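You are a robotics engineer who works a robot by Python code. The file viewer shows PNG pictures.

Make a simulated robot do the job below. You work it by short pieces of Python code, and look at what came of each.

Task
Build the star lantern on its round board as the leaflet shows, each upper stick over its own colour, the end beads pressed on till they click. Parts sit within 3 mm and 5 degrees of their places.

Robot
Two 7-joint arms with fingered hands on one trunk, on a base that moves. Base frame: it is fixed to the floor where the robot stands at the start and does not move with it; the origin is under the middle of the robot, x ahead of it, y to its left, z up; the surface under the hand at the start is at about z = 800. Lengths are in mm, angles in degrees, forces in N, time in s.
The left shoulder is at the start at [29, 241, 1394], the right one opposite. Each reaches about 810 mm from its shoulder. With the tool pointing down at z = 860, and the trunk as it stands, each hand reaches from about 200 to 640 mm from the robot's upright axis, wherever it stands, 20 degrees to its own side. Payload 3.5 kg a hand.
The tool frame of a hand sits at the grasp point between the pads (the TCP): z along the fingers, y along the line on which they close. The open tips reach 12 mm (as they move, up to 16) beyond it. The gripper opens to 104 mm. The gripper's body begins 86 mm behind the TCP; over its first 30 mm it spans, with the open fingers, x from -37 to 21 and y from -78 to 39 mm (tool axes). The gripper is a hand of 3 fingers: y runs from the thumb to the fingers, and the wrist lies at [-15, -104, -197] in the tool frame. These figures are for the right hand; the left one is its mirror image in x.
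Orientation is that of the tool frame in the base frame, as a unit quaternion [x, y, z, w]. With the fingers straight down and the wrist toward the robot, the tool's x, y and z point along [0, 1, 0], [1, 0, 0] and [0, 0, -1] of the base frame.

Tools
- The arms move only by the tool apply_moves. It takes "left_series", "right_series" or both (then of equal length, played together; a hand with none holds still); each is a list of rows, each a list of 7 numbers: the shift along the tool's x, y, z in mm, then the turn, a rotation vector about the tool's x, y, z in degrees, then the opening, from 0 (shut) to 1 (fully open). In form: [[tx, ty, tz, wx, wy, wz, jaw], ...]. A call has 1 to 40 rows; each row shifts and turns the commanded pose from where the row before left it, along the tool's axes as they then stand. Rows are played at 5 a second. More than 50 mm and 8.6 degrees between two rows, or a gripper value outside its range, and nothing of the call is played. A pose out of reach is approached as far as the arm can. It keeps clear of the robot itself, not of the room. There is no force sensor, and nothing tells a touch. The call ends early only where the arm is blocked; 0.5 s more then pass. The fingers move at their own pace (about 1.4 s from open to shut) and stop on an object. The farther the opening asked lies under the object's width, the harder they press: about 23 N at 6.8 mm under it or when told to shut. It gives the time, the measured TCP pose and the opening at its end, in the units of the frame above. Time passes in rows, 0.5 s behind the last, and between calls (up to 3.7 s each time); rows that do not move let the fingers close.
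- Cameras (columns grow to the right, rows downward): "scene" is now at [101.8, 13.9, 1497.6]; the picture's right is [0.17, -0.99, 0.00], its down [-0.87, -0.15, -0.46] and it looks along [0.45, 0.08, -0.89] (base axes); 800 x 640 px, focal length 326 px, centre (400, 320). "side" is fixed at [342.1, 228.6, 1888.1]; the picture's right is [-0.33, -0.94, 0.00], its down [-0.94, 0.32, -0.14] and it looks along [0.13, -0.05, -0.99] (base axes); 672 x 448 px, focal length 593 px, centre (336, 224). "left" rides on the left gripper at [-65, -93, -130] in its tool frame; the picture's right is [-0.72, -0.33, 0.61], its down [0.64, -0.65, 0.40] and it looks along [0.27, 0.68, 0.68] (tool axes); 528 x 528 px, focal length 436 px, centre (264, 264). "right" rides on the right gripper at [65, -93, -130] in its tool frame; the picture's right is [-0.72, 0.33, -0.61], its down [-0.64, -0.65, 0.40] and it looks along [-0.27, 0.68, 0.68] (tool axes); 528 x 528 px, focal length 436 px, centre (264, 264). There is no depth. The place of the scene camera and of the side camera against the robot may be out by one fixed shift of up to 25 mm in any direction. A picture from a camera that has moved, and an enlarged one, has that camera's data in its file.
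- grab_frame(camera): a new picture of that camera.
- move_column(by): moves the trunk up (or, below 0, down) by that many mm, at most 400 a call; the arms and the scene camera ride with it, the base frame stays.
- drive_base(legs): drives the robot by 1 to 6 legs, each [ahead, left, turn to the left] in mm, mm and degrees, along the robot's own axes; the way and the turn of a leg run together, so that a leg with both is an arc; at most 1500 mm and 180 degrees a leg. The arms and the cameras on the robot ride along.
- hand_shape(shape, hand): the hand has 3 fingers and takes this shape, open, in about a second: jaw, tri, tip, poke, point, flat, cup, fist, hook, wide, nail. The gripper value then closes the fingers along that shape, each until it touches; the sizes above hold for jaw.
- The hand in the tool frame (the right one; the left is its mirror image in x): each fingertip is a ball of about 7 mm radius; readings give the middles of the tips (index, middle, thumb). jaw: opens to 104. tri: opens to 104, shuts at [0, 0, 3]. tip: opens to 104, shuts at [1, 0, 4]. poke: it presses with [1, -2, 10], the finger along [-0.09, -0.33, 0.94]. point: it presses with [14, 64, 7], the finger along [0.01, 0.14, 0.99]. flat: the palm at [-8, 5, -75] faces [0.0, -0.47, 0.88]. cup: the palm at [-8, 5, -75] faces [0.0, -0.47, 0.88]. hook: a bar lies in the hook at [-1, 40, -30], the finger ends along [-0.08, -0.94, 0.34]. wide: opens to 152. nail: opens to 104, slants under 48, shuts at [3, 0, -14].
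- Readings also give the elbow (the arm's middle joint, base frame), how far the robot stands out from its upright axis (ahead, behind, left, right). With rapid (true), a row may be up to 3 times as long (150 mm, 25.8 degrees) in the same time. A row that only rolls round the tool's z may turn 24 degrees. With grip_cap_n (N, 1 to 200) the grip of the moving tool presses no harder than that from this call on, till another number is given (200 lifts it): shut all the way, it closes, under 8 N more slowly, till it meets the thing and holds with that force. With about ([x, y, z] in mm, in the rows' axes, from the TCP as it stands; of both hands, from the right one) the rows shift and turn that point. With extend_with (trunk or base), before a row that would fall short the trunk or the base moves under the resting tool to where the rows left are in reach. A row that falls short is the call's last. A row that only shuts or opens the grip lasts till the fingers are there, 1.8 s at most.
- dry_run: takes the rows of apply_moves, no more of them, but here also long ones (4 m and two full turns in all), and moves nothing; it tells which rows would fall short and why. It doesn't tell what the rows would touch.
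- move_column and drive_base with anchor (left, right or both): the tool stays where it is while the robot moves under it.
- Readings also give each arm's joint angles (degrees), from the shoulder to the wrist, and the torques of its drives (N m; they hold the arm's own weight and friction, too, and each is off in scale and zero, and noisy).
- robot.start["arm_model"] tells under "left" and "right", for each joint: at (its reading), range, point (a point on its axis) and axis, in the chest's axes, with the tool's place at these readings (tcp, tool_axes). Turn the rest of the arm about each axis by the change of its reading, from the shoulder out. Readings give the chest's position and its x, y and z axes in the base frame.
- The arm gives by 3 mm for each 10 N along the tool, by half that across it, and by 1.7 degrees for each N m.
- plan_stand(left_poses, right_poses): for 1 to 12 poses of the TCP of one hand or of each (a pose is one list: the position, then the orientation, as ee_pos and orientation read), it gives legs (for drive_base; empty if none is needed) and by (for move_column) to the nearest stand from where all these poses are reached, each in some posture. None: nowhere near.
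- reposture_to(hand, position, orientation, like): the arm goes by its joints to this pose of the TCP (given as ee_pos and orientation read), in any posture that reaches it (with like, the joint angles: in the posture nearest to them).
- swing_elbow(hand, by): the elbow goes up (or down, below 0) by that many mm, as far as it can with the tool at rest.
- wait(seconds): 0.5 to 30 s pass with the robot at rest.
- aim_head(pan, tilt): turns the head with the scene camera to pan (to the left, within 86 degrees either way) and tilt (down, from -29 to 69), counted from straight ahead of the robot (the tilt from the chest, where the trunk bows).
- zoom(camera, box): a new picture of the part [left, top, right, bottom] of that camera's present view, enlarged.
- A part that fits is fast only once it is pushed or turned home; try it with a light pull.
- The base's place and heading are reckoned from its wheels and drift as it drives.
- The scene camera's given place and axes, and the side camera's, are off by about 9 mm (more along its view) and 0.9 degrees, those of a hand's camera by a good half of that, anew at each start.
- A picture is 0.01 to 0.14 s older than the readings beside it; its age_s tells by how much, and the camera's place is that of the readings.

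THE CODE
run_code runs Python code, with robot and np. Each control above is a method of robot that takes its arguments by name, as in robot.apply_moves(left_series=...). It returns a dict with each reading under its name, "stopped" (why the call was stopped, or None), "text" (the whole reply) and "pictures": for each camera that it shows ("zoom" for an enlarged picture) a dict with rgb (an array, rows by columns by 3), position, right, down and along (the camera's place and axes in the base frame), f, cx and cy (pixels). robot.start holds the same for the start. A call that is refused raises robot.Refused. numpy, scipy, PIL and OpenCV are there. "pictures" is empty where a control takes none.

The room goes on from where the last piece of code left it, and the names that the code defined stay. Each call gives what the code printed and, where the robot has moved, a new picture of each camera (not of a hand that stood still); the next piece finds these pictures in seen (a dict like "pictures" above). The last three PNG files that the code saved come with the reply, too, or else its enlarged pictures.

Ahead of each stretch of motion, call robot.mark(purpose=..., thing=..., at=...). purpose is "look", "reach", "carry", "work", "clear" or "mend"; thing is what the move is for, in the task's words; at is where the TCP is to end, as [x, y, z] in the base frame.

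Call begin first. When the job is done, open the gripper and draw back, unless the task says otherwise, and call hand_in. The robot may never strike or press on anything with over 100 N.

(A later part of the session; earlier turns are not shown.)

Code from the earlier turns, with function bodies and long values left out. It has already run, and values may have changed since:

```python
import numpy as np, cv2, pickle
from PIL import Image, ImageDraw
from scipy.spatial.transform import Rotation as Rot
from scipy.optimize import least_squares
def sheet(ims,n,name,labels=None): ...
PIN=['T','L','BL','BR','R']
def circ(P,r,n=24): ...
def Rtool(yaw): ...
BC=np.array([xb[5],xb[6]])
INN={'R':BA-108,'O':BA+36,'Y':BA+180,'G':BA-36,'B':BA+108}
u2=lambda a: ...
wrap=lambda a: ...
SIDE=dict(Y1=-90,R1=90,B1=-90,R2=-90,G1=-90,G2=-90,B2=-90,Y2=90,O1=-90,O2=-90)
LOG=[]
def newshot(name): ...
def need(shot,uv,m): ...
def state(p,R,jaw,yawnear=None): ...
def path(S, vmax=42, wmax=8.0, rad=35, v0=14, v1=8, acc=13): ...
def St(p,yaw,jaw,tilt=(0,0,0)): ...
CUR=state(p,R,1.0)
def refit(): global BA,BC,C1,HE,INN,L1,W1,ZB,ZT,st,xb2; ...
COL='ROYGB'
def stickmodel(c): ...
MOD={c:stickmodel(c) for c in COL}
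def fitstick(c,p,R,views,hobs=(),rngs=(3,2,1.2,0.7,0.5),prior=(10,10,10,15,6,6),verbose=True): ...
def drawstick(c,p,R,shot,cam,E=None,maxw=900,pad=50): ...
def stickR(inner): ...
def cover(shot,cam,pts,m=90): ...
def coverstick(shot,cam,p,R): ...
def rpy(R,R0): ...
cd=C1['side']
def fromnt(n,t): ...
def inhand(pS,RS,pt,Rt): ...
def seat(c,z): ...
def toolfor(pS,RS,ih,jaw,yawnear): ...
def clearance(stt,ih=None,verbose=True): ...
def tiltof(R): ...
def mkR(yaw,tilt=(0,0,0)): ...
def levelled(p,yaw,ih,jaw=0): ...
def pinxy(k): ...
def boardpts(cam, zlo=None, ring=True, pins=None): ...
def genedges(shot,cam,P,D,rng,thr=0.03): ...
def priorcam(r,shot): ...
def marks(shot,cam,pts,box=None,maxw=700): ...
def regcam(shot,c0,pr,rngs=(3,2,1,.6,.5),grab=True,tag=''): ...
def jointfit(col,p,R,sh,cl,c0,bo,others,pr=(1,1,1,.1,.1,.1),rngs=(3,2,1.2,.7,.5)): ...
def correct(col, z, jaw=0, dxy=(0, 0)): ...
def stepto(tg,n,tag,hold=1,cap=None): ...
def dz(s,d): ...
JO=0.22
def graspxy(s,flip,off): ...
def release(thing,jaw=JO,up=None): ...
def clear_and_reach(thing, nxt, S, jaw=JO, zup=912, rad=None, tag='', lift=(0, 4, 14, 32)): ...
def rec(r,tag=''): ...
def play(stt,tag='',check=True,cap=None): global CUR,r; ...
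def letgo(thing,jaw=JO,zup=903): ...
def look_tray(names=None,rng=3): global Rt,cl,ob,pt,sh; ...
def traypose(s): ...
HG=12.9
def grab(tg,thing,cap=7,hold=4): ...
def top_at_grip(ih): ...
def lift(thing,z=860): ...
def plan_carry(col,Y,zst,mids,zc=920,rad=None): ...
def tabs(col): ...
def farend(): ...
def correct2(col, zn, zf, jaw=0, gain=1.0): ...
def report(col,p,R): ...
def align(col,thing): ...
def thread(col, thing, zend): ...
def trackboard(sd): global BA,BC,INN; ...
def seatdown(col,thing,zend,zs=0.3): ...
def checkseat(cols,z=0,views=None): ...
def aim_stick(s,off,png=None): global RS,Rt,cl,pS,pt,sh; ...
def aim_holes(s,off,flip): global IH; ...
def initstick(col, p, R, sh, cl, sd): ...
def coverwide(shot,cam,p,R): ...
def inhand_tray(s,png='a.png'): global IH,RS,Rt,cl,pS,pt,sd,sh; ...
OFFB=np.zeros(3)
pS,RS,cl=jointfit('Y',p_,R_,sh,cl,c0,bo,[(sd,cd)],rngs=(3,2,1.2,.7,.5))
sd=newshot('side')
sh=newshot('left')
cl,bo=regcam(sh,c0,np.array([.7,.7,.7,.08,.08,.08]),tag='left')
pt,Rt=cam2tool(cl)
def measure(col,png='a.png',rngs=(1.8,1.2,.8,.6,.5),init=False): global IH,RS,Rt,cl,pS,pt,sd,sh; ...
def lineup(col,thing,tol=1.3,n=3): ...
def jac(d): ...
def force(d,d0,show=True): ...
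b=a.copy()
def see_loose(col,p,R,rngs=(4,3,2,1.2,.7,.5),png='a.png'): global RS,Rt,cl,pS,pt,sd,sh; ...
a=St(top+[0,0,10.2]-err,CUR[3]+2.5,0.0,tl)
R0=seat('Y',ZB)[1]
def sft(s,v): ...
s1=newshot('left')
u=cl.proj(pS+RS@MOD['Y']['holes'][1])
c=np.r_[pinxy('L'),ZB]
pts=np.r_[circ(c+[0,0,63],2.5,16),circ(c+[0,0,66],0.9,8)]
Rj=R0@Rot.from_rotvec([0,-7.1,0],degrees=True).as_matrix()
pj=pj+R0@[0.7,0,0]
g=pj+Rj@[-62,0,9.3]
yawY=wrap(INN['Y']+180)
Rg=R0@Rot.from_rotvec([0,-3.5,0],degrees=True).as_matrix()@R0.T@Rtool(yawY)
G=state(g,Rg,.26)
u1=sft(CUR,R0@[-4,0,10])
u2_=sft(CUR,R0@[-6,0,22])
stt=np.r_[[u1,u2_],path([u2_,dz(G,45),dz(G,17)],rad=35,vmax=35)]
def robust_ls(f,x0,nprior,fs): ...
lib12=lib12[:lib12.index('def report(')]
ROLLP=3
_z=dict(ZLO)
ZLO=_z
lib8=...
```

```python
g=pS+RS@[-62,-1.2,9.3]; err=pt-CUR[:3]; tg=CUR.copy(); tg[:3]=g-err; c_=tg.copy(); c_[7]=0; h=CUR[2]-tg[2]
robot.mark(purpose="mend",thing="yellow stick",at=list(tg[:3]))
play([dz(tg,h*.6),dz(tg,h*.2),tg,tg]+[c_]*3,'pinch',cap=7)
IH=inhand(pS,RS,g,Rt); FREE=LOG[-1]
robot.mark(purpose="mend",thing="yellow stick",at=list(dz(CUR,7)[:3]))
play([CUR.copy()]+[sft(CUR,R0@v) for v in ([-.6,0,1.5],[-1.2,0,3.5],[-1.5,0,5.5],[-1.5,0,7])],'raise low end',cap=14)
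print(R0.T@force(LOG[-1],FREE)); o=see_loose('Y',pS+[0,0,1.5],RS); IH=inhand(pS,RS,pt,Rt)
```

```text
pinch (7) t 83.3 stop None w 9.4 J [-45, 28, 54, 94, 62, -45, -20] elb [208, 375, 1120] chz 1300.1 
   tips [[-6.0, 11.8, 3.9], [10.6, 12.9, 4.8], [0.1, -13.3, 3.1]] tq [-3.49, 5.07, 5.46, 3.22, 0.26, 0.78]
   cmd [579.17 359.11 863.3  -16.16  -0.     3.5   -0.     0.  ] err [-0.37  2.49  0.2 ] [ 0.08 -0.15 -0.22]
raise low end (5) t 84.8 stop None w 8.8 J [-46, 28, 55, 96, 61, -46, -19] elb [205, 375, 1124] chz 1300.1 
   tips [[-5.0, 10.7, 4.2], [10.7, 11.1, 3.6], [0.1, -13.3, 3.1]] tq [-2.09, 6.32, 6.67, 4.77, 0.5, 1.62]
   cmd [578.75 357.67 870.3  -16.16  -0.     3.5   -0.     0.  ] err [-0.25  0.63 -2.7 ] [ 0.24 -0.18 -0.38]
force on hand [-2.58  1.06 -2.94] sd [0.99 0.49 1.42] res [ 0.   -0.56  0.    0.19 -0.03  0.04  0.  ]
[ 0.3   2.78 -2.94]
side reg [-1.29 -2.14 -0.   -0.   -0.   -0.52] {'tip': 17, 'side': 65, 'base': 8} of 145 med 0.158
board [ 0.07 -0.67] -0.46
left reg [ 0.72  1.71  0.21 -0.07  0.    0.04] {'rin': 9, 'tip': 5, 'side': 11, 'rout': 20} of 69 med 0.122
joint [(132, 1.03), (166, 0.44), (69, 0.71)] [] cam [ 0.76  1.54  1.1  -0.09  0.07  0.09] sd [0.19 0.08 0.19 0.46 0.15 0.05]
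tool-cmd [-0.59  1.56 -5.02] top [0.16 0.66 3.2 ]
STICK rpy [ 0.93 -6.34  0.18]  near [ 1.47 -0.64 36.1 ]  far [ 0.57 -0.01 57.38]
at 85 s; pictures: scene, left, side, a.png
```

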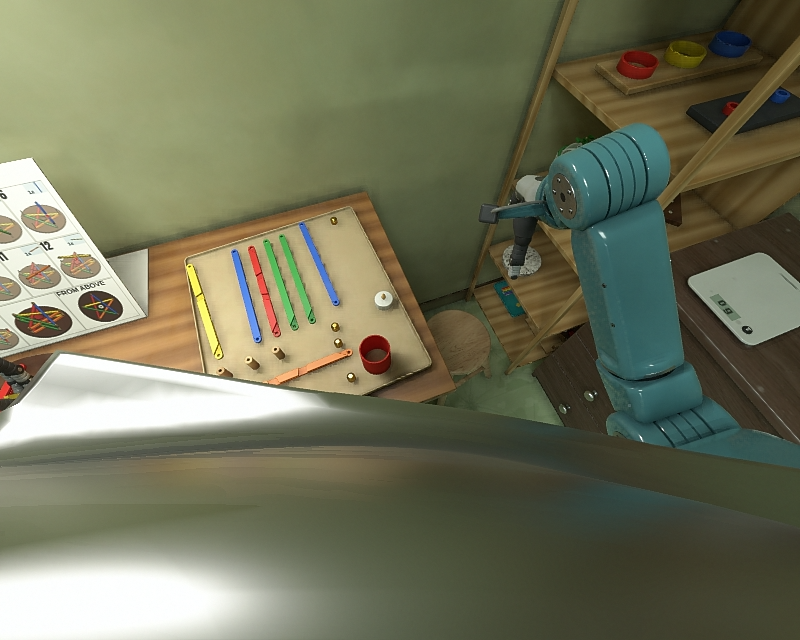

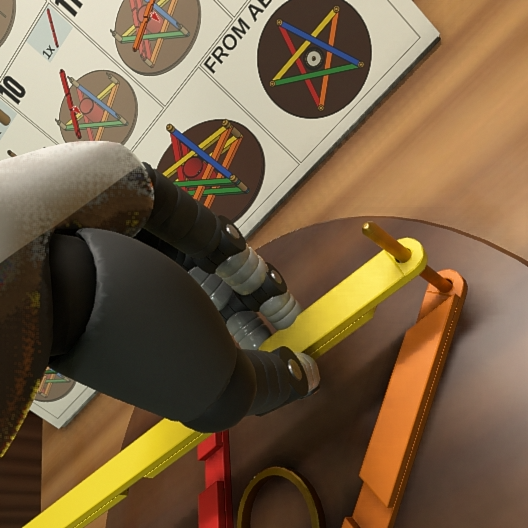

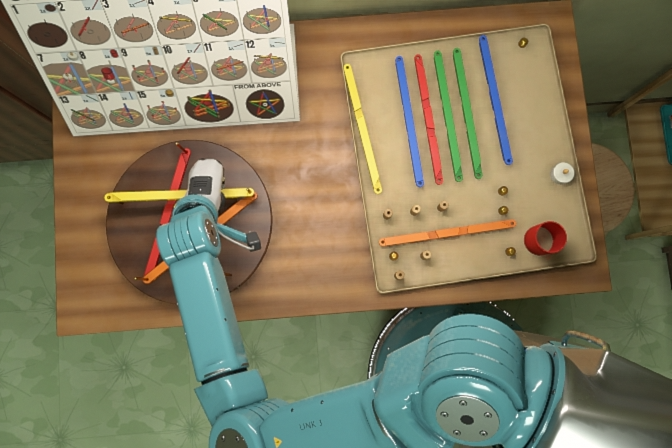

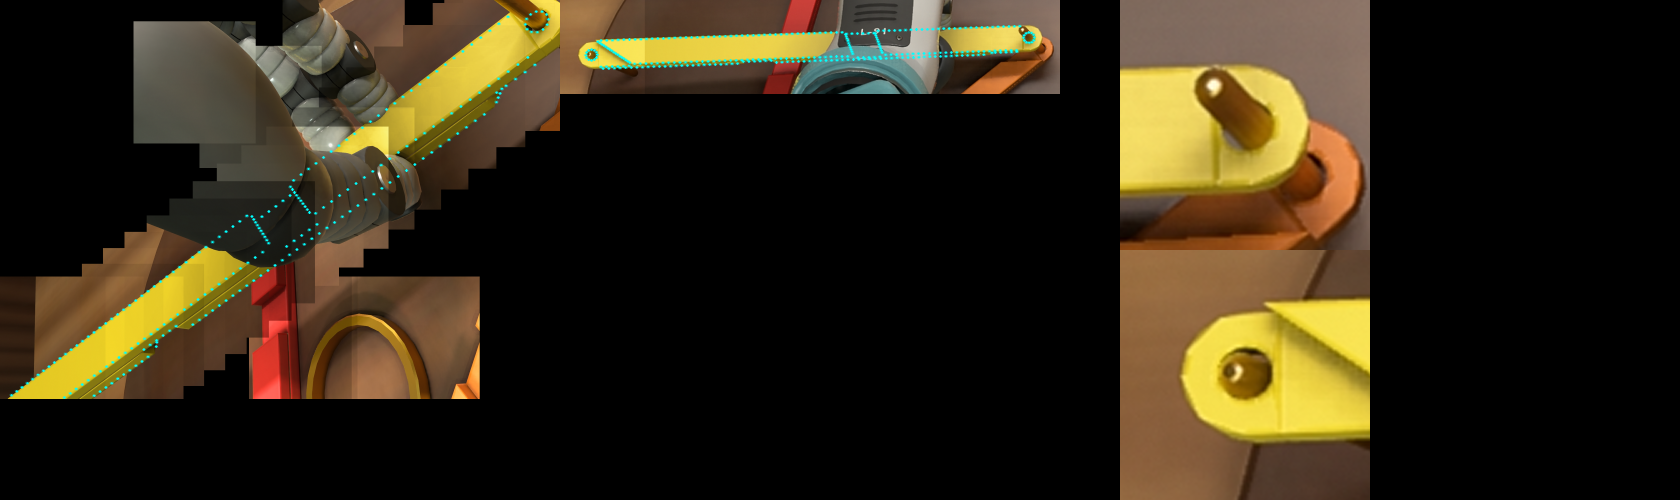

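```python
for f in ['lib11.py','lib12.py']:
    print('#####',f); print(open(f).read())
import types, inspect
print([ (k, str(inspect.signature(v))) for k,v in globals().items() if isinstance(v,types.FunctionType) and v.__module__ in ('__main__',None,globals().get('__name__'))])
```

```text
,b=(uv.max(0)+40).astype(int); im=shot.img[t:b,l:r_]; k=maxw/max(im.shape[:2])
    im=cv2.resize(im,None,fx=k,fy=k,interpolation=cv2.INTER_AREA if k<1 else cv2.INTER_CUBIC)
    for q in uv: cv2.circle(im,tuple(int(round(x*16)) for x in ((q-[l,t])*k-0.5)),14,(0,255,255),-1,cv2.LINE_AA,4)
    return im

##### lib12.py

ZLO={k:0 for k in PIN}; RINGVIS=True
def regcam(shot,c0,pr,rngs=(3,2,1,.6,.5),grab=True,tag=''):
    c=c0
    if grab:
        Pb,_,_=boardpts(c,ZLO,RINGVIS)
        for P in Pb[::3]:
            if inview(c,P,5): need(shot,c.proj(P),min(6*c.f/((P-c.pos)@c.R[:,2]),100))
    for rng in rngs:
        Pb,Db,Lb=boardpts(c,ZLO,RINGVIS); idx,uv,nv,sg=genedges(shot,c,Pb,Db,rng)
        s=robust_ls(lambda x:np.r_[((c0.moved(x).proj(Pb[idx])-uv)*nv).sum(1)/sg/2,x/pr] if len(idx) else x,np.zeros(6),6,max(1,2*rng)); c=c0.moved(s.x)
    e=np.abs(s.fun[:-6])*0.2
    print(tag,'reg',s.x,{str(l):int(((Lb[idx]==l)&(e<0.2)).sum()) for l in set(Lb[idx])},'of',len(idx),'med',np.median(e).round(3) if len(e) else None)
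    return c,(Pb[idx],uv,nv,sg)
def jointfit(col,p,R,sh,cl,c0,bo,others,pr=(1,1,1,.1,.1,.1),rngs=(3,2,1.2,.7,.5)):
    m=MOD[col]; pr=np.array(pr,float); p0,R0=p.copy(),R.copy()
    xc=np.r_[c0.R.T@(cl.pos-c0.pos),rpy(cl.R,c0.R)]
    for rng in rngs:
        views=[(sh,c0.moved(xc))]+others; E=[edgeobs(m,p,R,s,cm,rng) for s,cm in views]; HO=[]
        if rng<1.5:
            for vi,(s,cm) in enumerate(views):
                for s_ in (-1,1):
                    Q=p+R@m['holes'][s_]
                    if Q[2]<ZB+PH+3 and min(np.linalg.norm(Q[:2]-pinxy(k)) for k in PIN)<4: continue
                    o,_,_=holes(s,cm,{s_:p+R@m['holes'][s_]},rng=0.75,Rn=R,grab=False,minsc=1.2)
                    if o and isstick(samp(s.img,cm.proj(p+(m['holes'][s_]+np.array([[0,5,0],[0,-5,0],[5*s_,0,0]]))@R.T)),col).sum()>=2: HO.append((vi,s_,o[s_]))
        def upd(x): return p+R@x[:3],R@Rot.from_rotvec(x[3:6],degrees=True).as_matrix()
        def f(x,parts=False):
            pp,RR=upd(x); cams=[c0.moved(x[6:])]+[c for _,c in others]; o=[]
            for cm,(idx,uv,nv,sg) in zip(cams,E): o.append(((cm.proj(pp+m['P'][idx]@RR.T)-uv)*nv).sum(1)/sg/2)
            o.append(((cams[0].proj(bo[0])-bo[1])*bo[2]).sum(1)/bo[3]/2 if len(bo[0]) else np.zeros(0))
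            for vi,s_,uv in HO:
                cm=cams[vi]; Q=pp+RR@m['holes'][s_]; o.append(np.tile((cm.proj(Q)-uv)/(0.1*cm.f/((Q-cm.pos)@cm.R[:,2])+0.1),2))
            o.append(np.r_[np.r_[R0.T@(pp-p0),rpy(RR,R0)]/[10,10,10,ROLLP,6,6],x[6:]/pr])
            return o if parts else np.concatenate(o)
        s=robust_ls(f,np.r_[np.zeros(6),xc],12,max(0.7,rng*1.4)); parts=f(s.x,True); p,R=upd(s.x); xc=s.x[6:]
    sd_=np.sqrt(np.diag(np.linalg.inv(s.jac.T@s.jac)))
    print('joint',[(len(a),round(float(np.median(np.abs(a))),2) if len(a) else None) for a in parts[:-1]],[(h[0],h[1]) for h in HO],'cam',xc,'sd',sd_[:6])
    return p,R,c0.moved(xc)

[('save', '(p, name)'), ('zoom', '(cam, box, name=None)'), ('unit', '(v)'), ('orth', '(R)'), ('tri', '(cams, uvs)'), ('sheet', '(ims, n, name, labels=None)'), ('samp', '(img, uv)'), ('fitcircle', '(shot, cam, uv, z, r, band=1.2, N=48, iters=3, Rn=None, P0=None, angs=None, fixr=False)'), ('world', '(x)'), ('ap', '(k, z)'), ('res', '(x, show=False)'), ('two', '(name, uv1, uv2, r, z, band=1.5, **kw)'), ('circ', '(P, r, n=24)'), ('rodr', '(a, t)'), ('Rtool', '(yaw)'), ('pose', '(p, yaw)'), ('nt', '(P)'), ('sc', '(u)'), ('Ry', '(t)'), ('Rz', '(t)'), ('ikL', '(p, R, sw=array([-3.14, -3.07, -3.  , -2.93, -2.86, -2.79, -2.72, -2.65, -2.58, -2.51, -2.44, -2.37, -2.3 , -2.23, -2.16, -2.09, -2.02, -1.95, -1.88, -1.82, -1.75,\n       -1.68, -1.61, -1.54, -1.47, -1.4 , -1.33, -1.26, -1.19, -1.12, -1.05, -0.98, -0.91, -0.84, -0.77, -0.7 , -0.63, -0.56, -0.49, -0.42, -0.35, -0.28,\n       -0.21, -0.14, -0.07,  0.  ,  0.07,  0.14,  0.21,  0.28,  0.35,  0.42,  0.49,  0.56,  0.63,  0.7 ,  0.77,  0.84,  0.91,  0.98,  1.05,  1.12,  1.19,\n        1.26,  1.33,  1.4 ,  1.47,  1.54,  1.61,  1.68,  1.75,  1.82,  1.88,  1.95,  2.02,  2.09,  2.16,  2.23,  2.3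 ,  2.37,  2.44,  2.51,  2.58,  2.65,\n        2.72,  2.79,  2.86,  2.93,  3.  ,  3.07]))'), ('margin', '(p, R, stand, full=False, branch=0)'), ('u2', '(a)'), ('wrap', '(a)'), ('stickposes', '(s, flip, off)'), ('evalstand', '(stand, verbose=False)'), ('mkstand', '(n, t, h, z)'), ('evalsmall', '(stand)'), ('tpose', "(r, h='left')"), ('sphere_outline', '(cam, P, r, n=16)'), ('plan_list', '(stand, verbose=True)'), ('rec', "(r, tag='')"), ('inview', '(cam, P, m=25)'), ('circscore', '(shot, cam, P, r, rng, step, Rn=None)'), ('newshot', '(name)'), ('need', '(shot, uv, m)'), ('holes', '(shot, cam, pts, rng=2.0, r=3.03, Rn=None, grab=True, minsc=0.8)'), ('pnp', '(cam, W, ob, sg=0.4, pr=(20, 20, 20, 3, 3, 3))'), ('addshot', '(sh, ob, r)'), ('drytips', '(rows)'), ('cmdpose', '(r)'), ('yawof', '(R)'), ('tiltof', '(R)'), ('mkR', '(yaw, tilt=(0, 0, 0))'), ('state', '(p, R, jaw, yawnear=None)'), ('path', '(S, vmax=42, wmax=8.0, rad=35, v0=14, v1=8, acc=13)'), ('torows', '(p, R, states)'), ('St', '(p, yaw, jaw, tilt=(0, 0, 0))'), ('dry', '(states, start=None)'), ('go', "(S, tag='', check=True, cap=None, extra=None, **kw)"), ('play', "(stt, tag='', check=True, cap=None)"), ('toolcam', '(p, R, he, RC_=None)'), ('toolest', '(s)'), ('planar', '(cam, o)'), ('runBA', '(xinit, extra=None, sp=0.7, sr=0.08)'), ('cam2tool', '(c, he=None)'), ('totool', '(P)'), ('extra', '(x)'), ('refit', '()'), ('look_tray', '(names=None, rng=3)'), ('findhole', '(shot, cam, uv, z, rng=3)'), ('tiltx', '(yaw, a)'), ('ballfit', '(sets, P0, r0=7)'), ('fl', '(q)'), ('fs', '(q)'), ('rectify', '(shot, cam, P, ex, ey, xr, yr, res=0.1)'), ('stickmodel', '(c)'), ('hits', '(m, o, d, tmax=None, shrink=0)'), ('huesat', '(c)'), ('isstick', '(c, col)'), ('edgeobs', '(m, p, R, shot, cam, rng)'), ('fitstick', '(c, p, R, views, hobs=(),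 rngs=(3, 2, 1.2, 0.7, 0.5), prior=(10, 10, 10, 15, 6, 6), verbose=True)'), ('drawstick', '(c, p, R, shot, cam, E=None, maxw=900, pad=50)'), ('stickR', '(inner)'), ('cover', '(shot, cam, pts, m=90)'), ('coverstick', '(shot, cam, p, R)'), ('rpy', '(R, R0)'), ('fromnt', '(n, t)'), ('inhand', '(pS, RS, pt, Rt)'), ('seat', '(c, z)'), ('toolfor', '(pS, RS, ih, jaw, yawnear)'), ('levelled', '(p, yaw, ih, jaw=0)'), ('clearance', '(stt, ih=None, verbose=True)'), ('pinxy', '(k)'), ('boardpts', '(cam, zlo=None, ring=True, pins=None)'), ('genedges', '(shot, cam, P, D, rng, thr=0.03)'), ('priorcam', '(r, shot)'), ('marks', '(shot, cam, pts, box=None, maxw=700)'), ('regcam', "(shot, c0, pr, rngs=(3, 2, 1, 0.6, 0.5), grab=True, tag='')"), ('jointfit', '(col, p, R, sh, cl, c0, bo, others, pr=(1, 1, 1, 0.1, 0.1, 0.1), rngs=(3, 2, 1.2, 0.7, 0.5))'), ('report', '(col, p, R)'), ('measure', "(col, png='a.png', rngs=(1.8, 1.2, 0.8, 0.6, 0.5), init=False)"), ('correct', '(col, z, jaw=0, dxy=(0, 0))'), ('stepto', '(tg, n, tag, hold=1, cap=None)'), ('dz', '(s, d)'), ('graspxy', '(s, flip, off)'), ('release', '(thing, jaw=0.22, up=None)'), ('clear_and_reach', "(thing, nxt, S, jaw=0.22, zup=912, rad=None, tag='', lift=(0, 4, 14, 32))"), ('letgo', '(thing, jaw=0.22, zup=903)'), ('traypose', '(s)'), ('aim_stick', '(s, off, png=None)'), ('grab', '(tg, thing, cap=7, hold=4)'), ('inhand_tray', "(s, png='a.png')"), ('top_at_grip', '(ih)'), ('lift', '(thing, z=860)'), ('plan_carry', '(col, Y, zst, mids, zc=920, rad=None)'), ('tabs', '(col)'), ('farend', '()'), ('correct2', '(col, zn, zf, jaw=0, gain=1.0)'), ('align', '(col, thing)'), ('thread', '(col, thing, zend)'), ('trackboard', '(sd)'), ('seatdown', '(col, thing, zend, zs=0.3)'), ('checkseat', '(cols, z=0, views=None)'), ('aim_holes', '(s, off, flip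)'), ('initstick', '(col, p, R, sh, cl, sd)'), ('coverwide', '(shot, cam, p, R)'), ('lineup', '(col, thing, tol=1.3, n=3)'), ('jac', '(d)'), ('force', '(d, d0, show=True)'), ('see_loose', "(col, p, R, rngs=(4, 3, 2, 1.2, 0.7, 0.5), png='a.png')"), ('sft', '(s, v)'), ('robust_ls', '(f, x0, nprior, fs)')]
at 85 s; pictures: none, as the robot has not moved
```

```python
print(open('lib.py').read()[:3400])
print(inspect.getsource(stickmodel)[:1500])
print(COL,PIN,INN,SIDE)
a=robot.grab_frame(camera='left'); b=robot.grab_frame(camera='side')
Image.fromarray(a['pictures']['left']['rgb']).resize((1056,1056),Image.LANCZOS).save('a.png')
Image.fromarray(b['pictures']['side']['rgb']).resize((1344,896),Image.LANCZOS).save('b.png')
```

```text
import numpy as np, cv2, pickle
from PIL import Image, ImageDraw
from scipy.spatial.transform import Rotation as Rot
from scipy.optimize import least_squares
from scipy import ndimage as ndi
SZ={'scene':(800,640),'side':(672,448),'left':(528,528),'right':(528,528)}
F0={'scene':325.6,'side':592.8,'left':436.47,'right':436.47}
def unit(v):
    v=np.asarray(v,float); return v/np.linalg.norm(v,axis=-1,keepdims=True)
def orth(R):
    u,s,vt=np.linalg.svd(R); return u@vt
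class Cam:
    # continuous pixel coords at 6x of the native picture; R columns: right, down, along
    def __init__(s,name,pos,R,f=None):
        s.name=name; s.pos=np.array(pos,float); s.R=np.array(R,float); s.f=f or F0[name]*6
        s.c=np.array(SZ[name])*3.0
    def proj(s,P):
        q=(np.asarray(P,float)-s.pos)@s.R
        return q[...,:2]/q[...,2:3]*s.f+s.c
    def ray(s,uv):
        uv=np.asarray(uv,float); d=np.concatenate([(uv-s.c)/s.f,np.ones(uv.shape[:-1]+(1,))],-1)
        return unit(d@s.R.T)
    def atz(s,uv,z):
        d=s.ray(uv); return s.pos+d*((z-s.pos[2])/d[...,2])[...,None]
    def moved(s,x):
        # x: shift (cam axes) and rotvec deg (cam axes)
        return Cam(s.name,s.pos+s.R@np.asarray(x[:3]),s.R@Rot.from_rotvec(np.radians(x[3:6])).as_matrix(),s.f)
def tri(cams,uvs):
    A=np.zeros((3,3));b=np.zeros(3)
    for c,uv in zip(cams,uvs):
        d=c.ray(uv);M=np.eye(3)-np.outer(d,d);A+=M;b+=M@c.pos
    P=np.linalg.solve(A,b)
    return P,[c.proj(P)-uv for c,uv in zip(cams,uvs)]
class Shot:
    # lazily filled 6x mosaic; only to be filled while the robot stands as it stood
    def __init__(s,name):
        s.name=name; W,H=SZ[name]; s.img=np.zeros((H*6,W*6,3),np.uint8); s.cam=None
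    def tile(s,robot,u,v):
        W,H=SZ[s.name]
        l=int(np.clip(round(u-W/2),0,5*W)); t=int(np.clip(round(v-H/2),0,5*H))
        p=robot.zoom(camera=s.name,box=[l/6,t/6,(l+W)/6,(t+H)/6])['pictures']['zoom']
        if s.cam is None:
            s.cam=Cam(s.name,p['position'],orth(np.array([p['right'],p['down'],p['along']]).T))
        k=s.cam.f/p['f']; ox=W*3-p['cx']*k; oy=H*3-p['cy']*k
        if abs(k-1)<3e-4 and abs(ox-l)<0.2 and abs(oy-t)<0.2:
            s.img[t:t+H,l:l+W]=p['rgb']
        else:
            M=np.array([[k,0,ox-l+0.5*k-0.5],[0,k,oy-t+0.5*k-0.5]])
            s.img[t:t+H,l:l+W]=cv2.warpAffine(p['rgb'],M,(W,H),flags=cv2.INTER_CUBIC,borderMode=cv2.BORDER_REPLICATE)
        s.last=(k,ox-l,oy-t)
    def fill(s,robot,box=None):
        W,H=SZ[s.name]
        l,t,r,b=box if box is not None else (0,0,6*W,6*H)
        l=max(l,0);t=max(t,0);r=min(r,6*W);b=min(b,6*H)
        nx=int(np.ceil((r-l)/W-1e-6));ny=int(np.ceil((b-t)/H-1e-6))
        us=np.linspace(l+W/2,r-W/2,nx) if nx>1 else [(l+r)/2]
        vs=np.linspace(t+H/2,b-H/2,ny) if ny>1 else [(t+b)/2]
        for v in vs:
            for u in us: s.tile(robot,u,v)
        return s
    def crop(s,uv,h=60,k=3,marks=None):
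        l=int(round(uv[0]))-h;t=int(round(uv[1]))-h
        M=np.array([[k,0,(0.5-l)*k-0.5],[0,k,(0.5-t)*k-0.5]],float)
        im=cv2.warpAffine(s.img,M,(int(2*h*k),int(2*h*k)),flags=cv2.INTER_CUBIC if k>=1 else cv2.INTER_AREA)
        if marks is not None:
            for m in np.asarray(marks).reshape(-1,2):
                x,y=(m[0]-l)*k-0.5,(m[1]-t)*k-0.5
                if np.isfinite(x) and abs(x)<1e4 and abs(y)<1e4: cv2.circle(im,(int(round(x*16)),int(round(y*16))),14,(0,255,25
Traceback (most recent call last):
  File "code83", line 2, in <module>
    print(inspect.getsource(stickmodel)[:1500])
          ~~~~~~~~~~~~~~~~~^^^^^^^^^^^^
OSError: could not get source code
at 85 s; pictures: none, as the robot has not moved
```

```python
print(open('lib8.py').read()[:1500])
print(COL,PIN,INN,SIDE)
a=robot.grab_frame(camera='left'); b=robot.grab_frame(camera='side')
Image.fromarray(a['pictures']['left']['rgb']).resize((1056,1056),Image.LANCZOS).save('a.png')
Image.fromarray(b['pictures']['side']['rgb']).resize((1344,896),Image.LANCZOS).save('b.png')
for i,l in enumerate(LOG[-22:]): print(len(LOG)-22+i,l['tag'],l['time'],l.get('cmd'),np.round(l['left_fingertips'],1).tolist())
```

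```text
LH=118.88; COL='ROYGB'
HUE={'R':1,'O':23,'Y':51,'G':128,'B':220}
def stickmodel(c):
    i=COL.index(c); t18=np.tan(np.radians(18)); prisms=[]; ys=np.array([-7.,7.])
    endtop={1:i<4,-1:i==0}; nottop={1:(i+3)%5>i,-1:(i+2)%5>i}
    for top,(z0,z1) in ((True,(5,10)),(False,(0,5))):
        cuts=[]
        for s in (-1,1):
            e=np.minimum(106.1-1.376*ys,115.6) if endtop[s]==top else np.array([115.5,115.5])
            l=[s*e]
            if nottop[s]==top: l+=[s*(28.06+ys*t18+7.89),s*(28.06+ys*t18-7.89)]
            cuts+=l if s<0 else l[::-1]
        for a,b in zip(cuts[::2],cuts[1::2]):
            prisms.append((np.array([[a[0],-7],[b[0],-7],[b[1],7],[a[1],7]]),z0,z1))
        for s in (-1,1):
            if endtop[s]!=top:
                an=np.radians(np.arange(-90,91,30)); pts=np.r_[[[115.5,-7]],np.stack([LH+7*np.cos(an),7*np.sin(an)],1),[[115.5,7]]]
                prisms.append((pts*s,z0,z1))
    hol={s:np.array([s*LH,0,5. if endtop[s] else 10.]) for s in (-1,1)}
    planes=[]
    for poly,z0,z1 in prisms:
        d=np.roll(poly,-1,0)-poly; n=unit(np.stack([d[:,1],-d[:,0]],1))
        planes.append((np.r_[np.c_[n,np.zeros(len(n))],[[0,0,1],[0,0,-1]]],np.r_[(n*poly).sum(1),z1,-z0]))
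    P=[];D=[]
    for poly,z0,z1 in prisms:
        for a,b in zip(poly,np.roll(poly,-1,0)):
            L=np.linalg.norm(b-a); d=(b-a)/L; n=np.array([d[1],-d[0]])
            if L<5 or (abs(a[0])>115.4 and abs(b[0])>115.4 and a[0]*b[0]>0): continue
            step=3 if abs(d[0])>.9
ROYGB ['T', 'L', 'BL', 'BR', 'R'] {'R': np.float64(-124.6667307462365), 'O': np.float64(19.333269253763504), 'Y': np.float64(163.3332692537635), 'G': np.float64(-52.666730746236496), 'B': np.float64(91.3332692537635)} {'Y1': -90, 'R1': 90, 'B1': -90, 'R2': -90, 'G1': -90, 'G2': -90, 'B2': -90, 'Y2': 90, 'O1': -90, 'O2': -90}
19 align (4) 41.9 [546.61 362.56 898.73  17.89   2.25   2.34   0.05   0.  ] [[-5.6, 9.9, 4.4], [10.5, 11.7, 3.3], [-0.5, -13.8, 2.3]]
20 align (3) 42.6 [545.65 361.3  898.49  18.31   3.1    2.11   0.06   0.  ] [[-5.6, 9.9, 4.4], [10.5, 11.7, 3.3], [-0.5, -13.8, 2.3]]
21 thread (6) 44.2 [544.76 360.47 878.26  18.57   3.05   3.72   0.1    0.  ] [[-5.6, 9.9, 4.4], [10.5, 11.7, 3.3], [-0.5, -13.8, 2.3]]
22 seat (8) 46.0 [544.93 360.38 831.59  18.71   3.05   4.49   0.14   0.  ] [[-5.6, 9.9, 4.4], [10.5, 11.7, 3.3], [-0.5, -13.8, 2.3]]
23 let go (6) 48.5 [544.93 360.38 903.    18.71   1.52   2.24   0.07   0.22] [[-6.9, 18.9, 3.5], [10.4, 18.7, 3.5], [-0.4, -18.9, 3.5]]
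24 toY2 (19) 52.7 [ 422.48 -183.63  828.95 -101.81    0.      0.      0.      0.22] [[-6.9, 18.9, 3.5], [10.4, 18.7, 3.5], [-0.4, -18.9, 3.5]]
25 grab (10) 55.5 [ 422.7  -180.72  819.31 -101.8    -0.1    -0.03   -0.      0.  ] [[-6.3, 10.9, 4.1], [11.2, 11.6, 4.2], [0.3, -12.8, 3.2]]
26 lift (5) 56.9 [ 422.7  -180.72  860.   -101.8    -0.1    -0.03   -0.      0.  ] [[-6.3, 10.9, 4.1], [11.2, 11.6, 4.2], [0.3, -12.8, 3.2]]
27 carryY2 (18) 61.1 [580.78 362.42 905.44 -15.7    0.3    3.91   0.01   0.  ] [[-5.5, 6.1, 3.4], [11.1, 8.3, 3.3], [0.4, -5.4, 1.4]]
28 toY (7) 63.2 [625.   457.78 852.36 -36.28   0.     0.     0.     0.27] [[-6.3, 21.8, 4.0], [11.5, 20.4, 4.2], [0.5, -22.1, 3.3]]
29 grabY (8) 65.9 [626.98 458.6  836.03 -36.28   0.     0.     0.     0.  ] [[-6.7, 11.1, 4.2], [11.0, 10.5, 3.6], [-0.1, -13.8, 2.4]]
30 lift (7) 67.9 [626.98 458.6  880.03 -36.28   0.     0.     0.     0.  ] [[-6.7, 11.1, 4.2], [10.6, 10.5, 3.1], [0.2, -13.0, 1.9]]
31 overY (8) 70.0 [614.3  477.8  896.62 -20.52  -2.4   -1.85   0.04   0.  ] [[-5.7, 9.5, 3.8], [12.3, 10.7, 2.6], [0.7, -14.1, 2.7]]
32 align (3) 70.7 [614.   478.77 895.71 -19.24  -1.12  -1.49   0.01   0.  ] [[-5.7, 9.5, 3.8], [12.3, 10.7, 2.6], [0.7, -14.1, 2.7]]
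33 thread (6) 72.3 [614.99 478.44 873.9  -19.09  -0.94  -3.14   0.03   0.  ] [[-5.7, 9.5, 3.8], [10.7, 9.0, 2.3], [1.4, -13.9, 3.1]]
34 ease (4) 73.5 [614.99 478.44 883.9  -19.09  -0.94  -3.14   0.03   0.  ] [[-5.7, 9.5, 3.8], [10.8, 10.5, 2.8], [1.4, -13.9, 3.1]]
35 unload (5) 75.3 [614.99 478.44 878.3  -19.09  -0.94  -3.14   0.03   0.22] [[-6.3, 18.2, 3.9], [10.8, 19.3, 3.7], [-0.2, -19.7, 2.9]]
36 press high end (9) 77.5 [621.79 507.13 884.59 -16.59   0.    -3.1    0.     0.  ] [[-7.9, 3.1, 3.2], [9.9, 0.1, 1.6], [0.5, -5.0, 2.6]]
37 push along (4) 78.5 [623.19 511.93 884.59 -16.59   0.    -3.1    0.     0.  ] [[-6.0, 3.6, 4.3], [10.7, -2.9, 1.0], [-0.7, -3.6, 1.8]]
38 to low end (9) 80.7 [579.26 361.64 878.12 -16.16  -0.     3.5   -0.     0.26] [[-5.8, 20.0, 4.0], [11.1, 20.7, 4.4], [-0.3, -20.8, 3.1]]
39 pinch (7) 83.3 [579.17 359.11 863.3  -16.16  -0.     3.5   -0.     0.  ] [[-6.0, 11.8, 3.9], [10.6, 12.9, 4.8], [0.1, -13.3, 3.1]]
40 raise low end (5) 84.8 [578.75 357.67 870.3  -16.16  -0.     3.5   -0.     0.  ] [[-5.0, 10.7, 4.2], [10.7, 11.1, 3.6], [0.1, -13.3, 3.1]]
at 85 s; pictures: a.png, b.png
```

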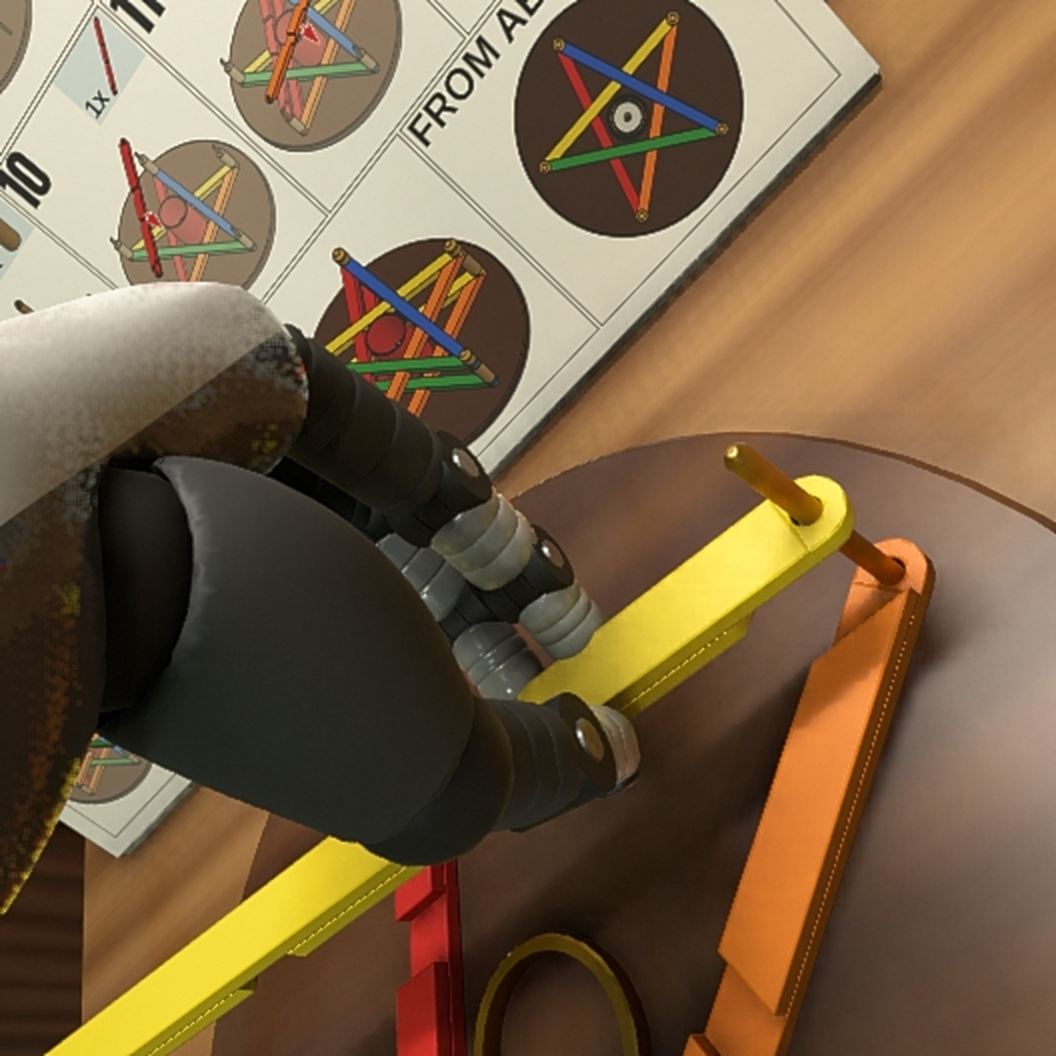

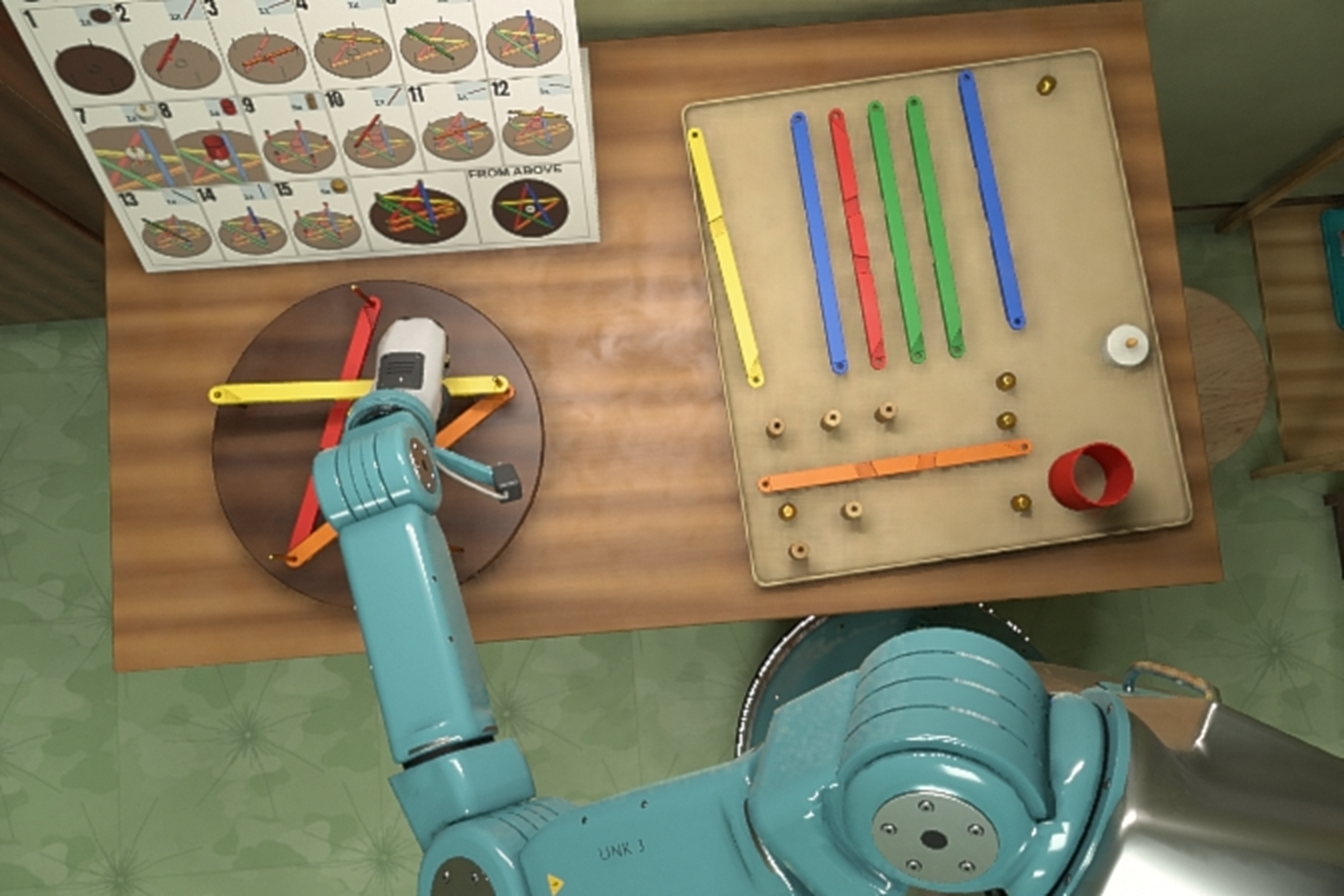

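```python
print(ROLLP, OFFB, HG, JO)
o=see_loose('Y',pS,RS,rngs=(2,1.2,.7,.5))
ims=[]
for s_ in (1,-1):
    Q=pS+RS@MOD['Y']['holes'][s_]
    need(sd,cd.proj(Q),80); ims.append(sd.crop(cd.proj(Q),45,6))
Q=pS+RS@MOD['Y']['holes'][-1]; need(sh,cl.proj(Q),200); ims.append(sh.crop(cl.proj(Q),180,1.5))
sheet(ims,3,'b.png')
for k in (33,34,35,36,37,39,40): print(k,LOG[k]['tag']); force(LOG[k],LOG[32] if k<38 else LOG[38])
```

```text
3 [0. 0. 0.] 12.9 0.22
side reg [-0.15 -0.49 -0.   -0.   -0.   -0.13] {'tip': 18, 'side': 66, 'base': 8} of 150 med 0.172
board [ 0.11 -0.86] -0.587
left reg [ 1.13  1.19  0.26 -0.04 -0.01  0.04] {'rin': 24, 'tip': 6, 'side': 12, 'rout': 12} of 72 med 0.101
joint [(128, 0.98), (163, 0.36), (72, 0.49)] [] cam [ 0.97  1.08  0.47 -0.06  0.07  0.09] sd [0.16 0.07 0.18 0.44 0.14 0.05]
tool-cmd [-0.91  0.94 -4.56] top [0.17 0.73 3.36]
STICK rpy [ 0.9  -6.45  0.36]  near [ 1.36 -0.8  36.32]  far [ 0.41  0.57 58.09]
33 thread (6)
force on hand [-0.43  4.12  6.14] sd [0.89 0.55 1.37] res [ 0.03  1.21 -0.54  0.12 -0.09 -0.11 -0.07]
34 ease (4)
force on hand [-2.83 -0.6  -2.3 ] sd [0.89 0.56 1.37] res [-0.32 -0.63  0.1   0.43 -0.04  0.08  0.07]
35 unload (5)
force on hand [-1.85  0.87  2.66] sd [0.89 0.55 1.37] res [-0.06  0.57 -0.3   0.25 -0.11 -0.02  0.01]
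36 press high end (9)
force on hand [ 1.4  -0.71 15.55] sd [0.95 0.56 1.47] res [ 0.06  2.67 -1.79  0.38 -0.45 -0.01  0.15]
37 push along (4)
force on hand [-6.33 -4.8  18.65] sd [0.95 0.57 1.48] res [ 0.2   2.74 -2.1  -0.08 -0.28 -0.05  0.05]
39 pinch (7)
force on hand [ 1.21  0.4  -1.3 ] sd [1.   0.49 1.43] res [ 0.13  0.28 -0.15  0.26 -0.13 -0.05  0.03]
40 raise low end (5)
force on hand [-1.38  1.45 -4.23] sd [0.99 0.49 1.42] res [ 0.13 -0.28 -0.15  0.45 -0.16 -0.01  0.03]
at 85 s; pictures: a.png, b.png
```

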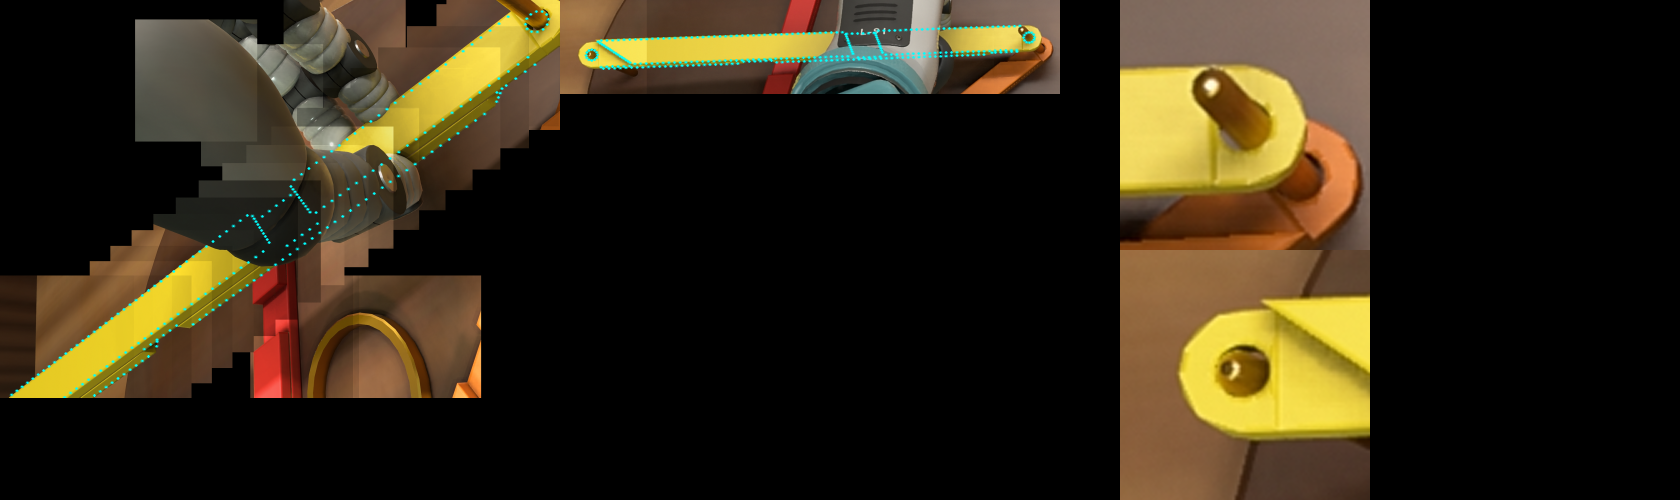

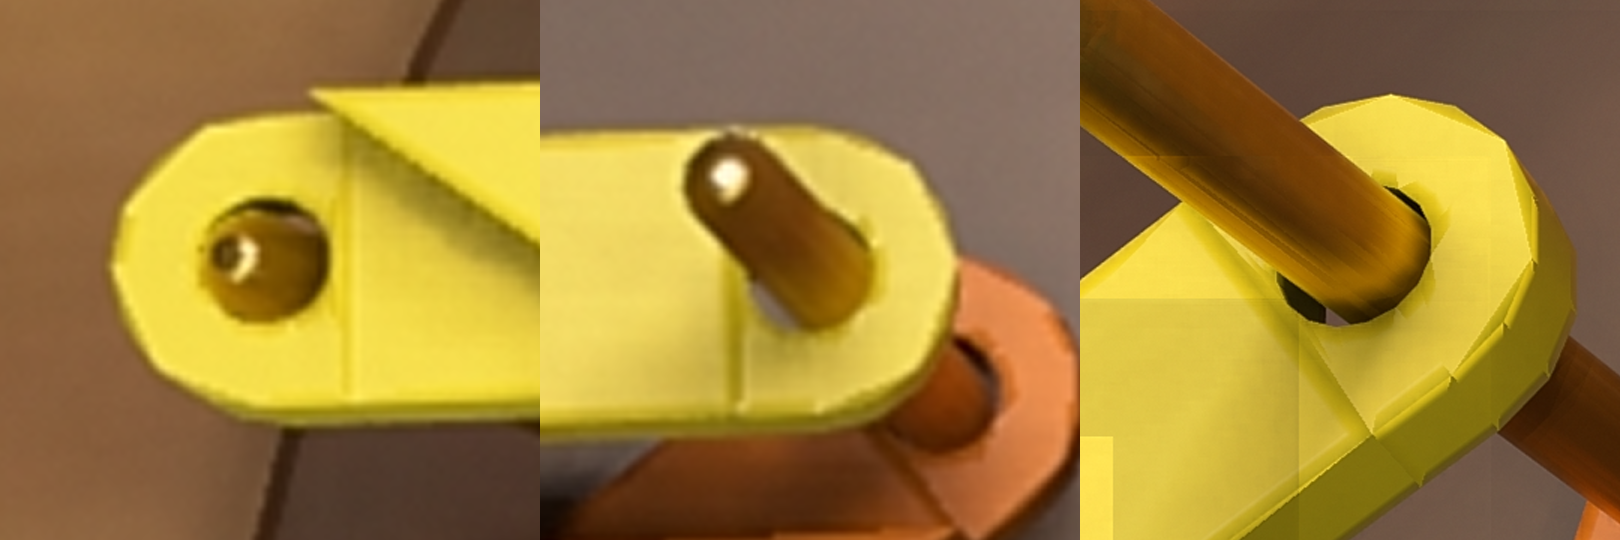

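```python
a=St([578.9,358.6,863.6],-16.16,0,(0,3.5,0)); b=a.copy(); b[7]=0.27
p0,R0=seat('Y',ZB)
# high end: stick bottom about 55.6 over the board at x=88
tg=St(np.r_[(p0+R0@[86,-1.0,0])[:2],ZB+55.4+9.3+5],-16.3,0.27,(0,3.5,0))
robot.mark(purpose="mend",thing="lower yellow stick",at=list(tg[:3]))
mid=St((b[:3]+tg[:3])/2+[0,0,3],-16.2,0.27,(0,3.5,0))
stt=[CUR+(a-CUR)*.6,a,b]+list(path([b,mid,tg],rad=30,v0=12,v1=8))
print(np.array(stt).round(1)); play(stt,'to high end')
BC=np.array([559.3,431.5]); BA=-16.2
o=see_loose('Y',pS,RS,rngs=(3,2,1.2,.7,.5)); print(BC,BA, inhand(pS,RS,pt,Rt)[0])
```

```text
[[578.8 358.2 866.3 -16.2  -0.    3.5  -0.    0. ]
 [578.9 358.6 863.6 -16.2   0.    3.5   0.    0. ]
 [578.9 358.6 863.6 -16.2   0.    3.5   0.    0.3]
 [581.8 368.  865.4 -16.2   0.    3.5   0.    0.3]
 [587.7 387.7 869.1 -16.2   0.    3.5   0.    0.3]
 [596.8 417.7 874.6 -16.2   0.    3.5   0.    0.3]
 [606.9 451.  879.3 -16.2   0.    3.5   0.    0.3]
 [615.1 478.1 882.1 -16.3   0.    3.5   0.    0.3]
 [620.1 494.8 883.9 -16.3   0.    3.5   0.    0.3]
 [622.  501.2 884.6 -16.3   0.    3.5   0.    0.3]]
to high end (10) t 88.2 stop None w 25.4 J [-40, 44, 64, 53, 88, -52, -57] elb [292, 383, 1147] chz 1300.1 
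   tips [[-6.8, 20.9, 3.6], [10.8, 21.2, 3.9], [0.0, -22.7, 3.4]] tq [-3.7, 7.72, 4.78, 2.67, 0.35, 0.64]
   cmd [622.04 501.16 884.56 -16.3    0.     3.5    0.     0.27] err [-0.74 -0.46 -0.56] [-0.16 -0.04 -0.11]
side reg [-0.25  3.    0.   -0.    0.    0.78] {'side': 46, 'base': 6, 'rin': 9, 'rout': 13, 'tip': 10} of 120 med 0.143
board [-0.51  0.42] 0.788
left reg [ 1.26  1.03 -0.48 -0.06  0.06 -0.02] {'side': 13, 'base': 4} of 19 med 0.017
joint [(109, 0.22), (218, 0.36), (19, 0.08)] [] cam [-0.24 -1.25  0.5   0.02  0.01 -0.04] sd [0.13 0.14 0.67 0.37 0.21 0.06]
tool-cmd [ 0.43 -1.49 -0.52] top [ 0.05 -2.32  0.54]
STICK rpy [-0.02 -6.89 -1.16]  near [-4.15 -3.13 62.44]  far [-2.98  1.67 38.86]
[558.63 431.56] -15.418204222881997 [-87.03  -3.12  15.92]
at 88 s; pictures: scene, left, side, a.png
```

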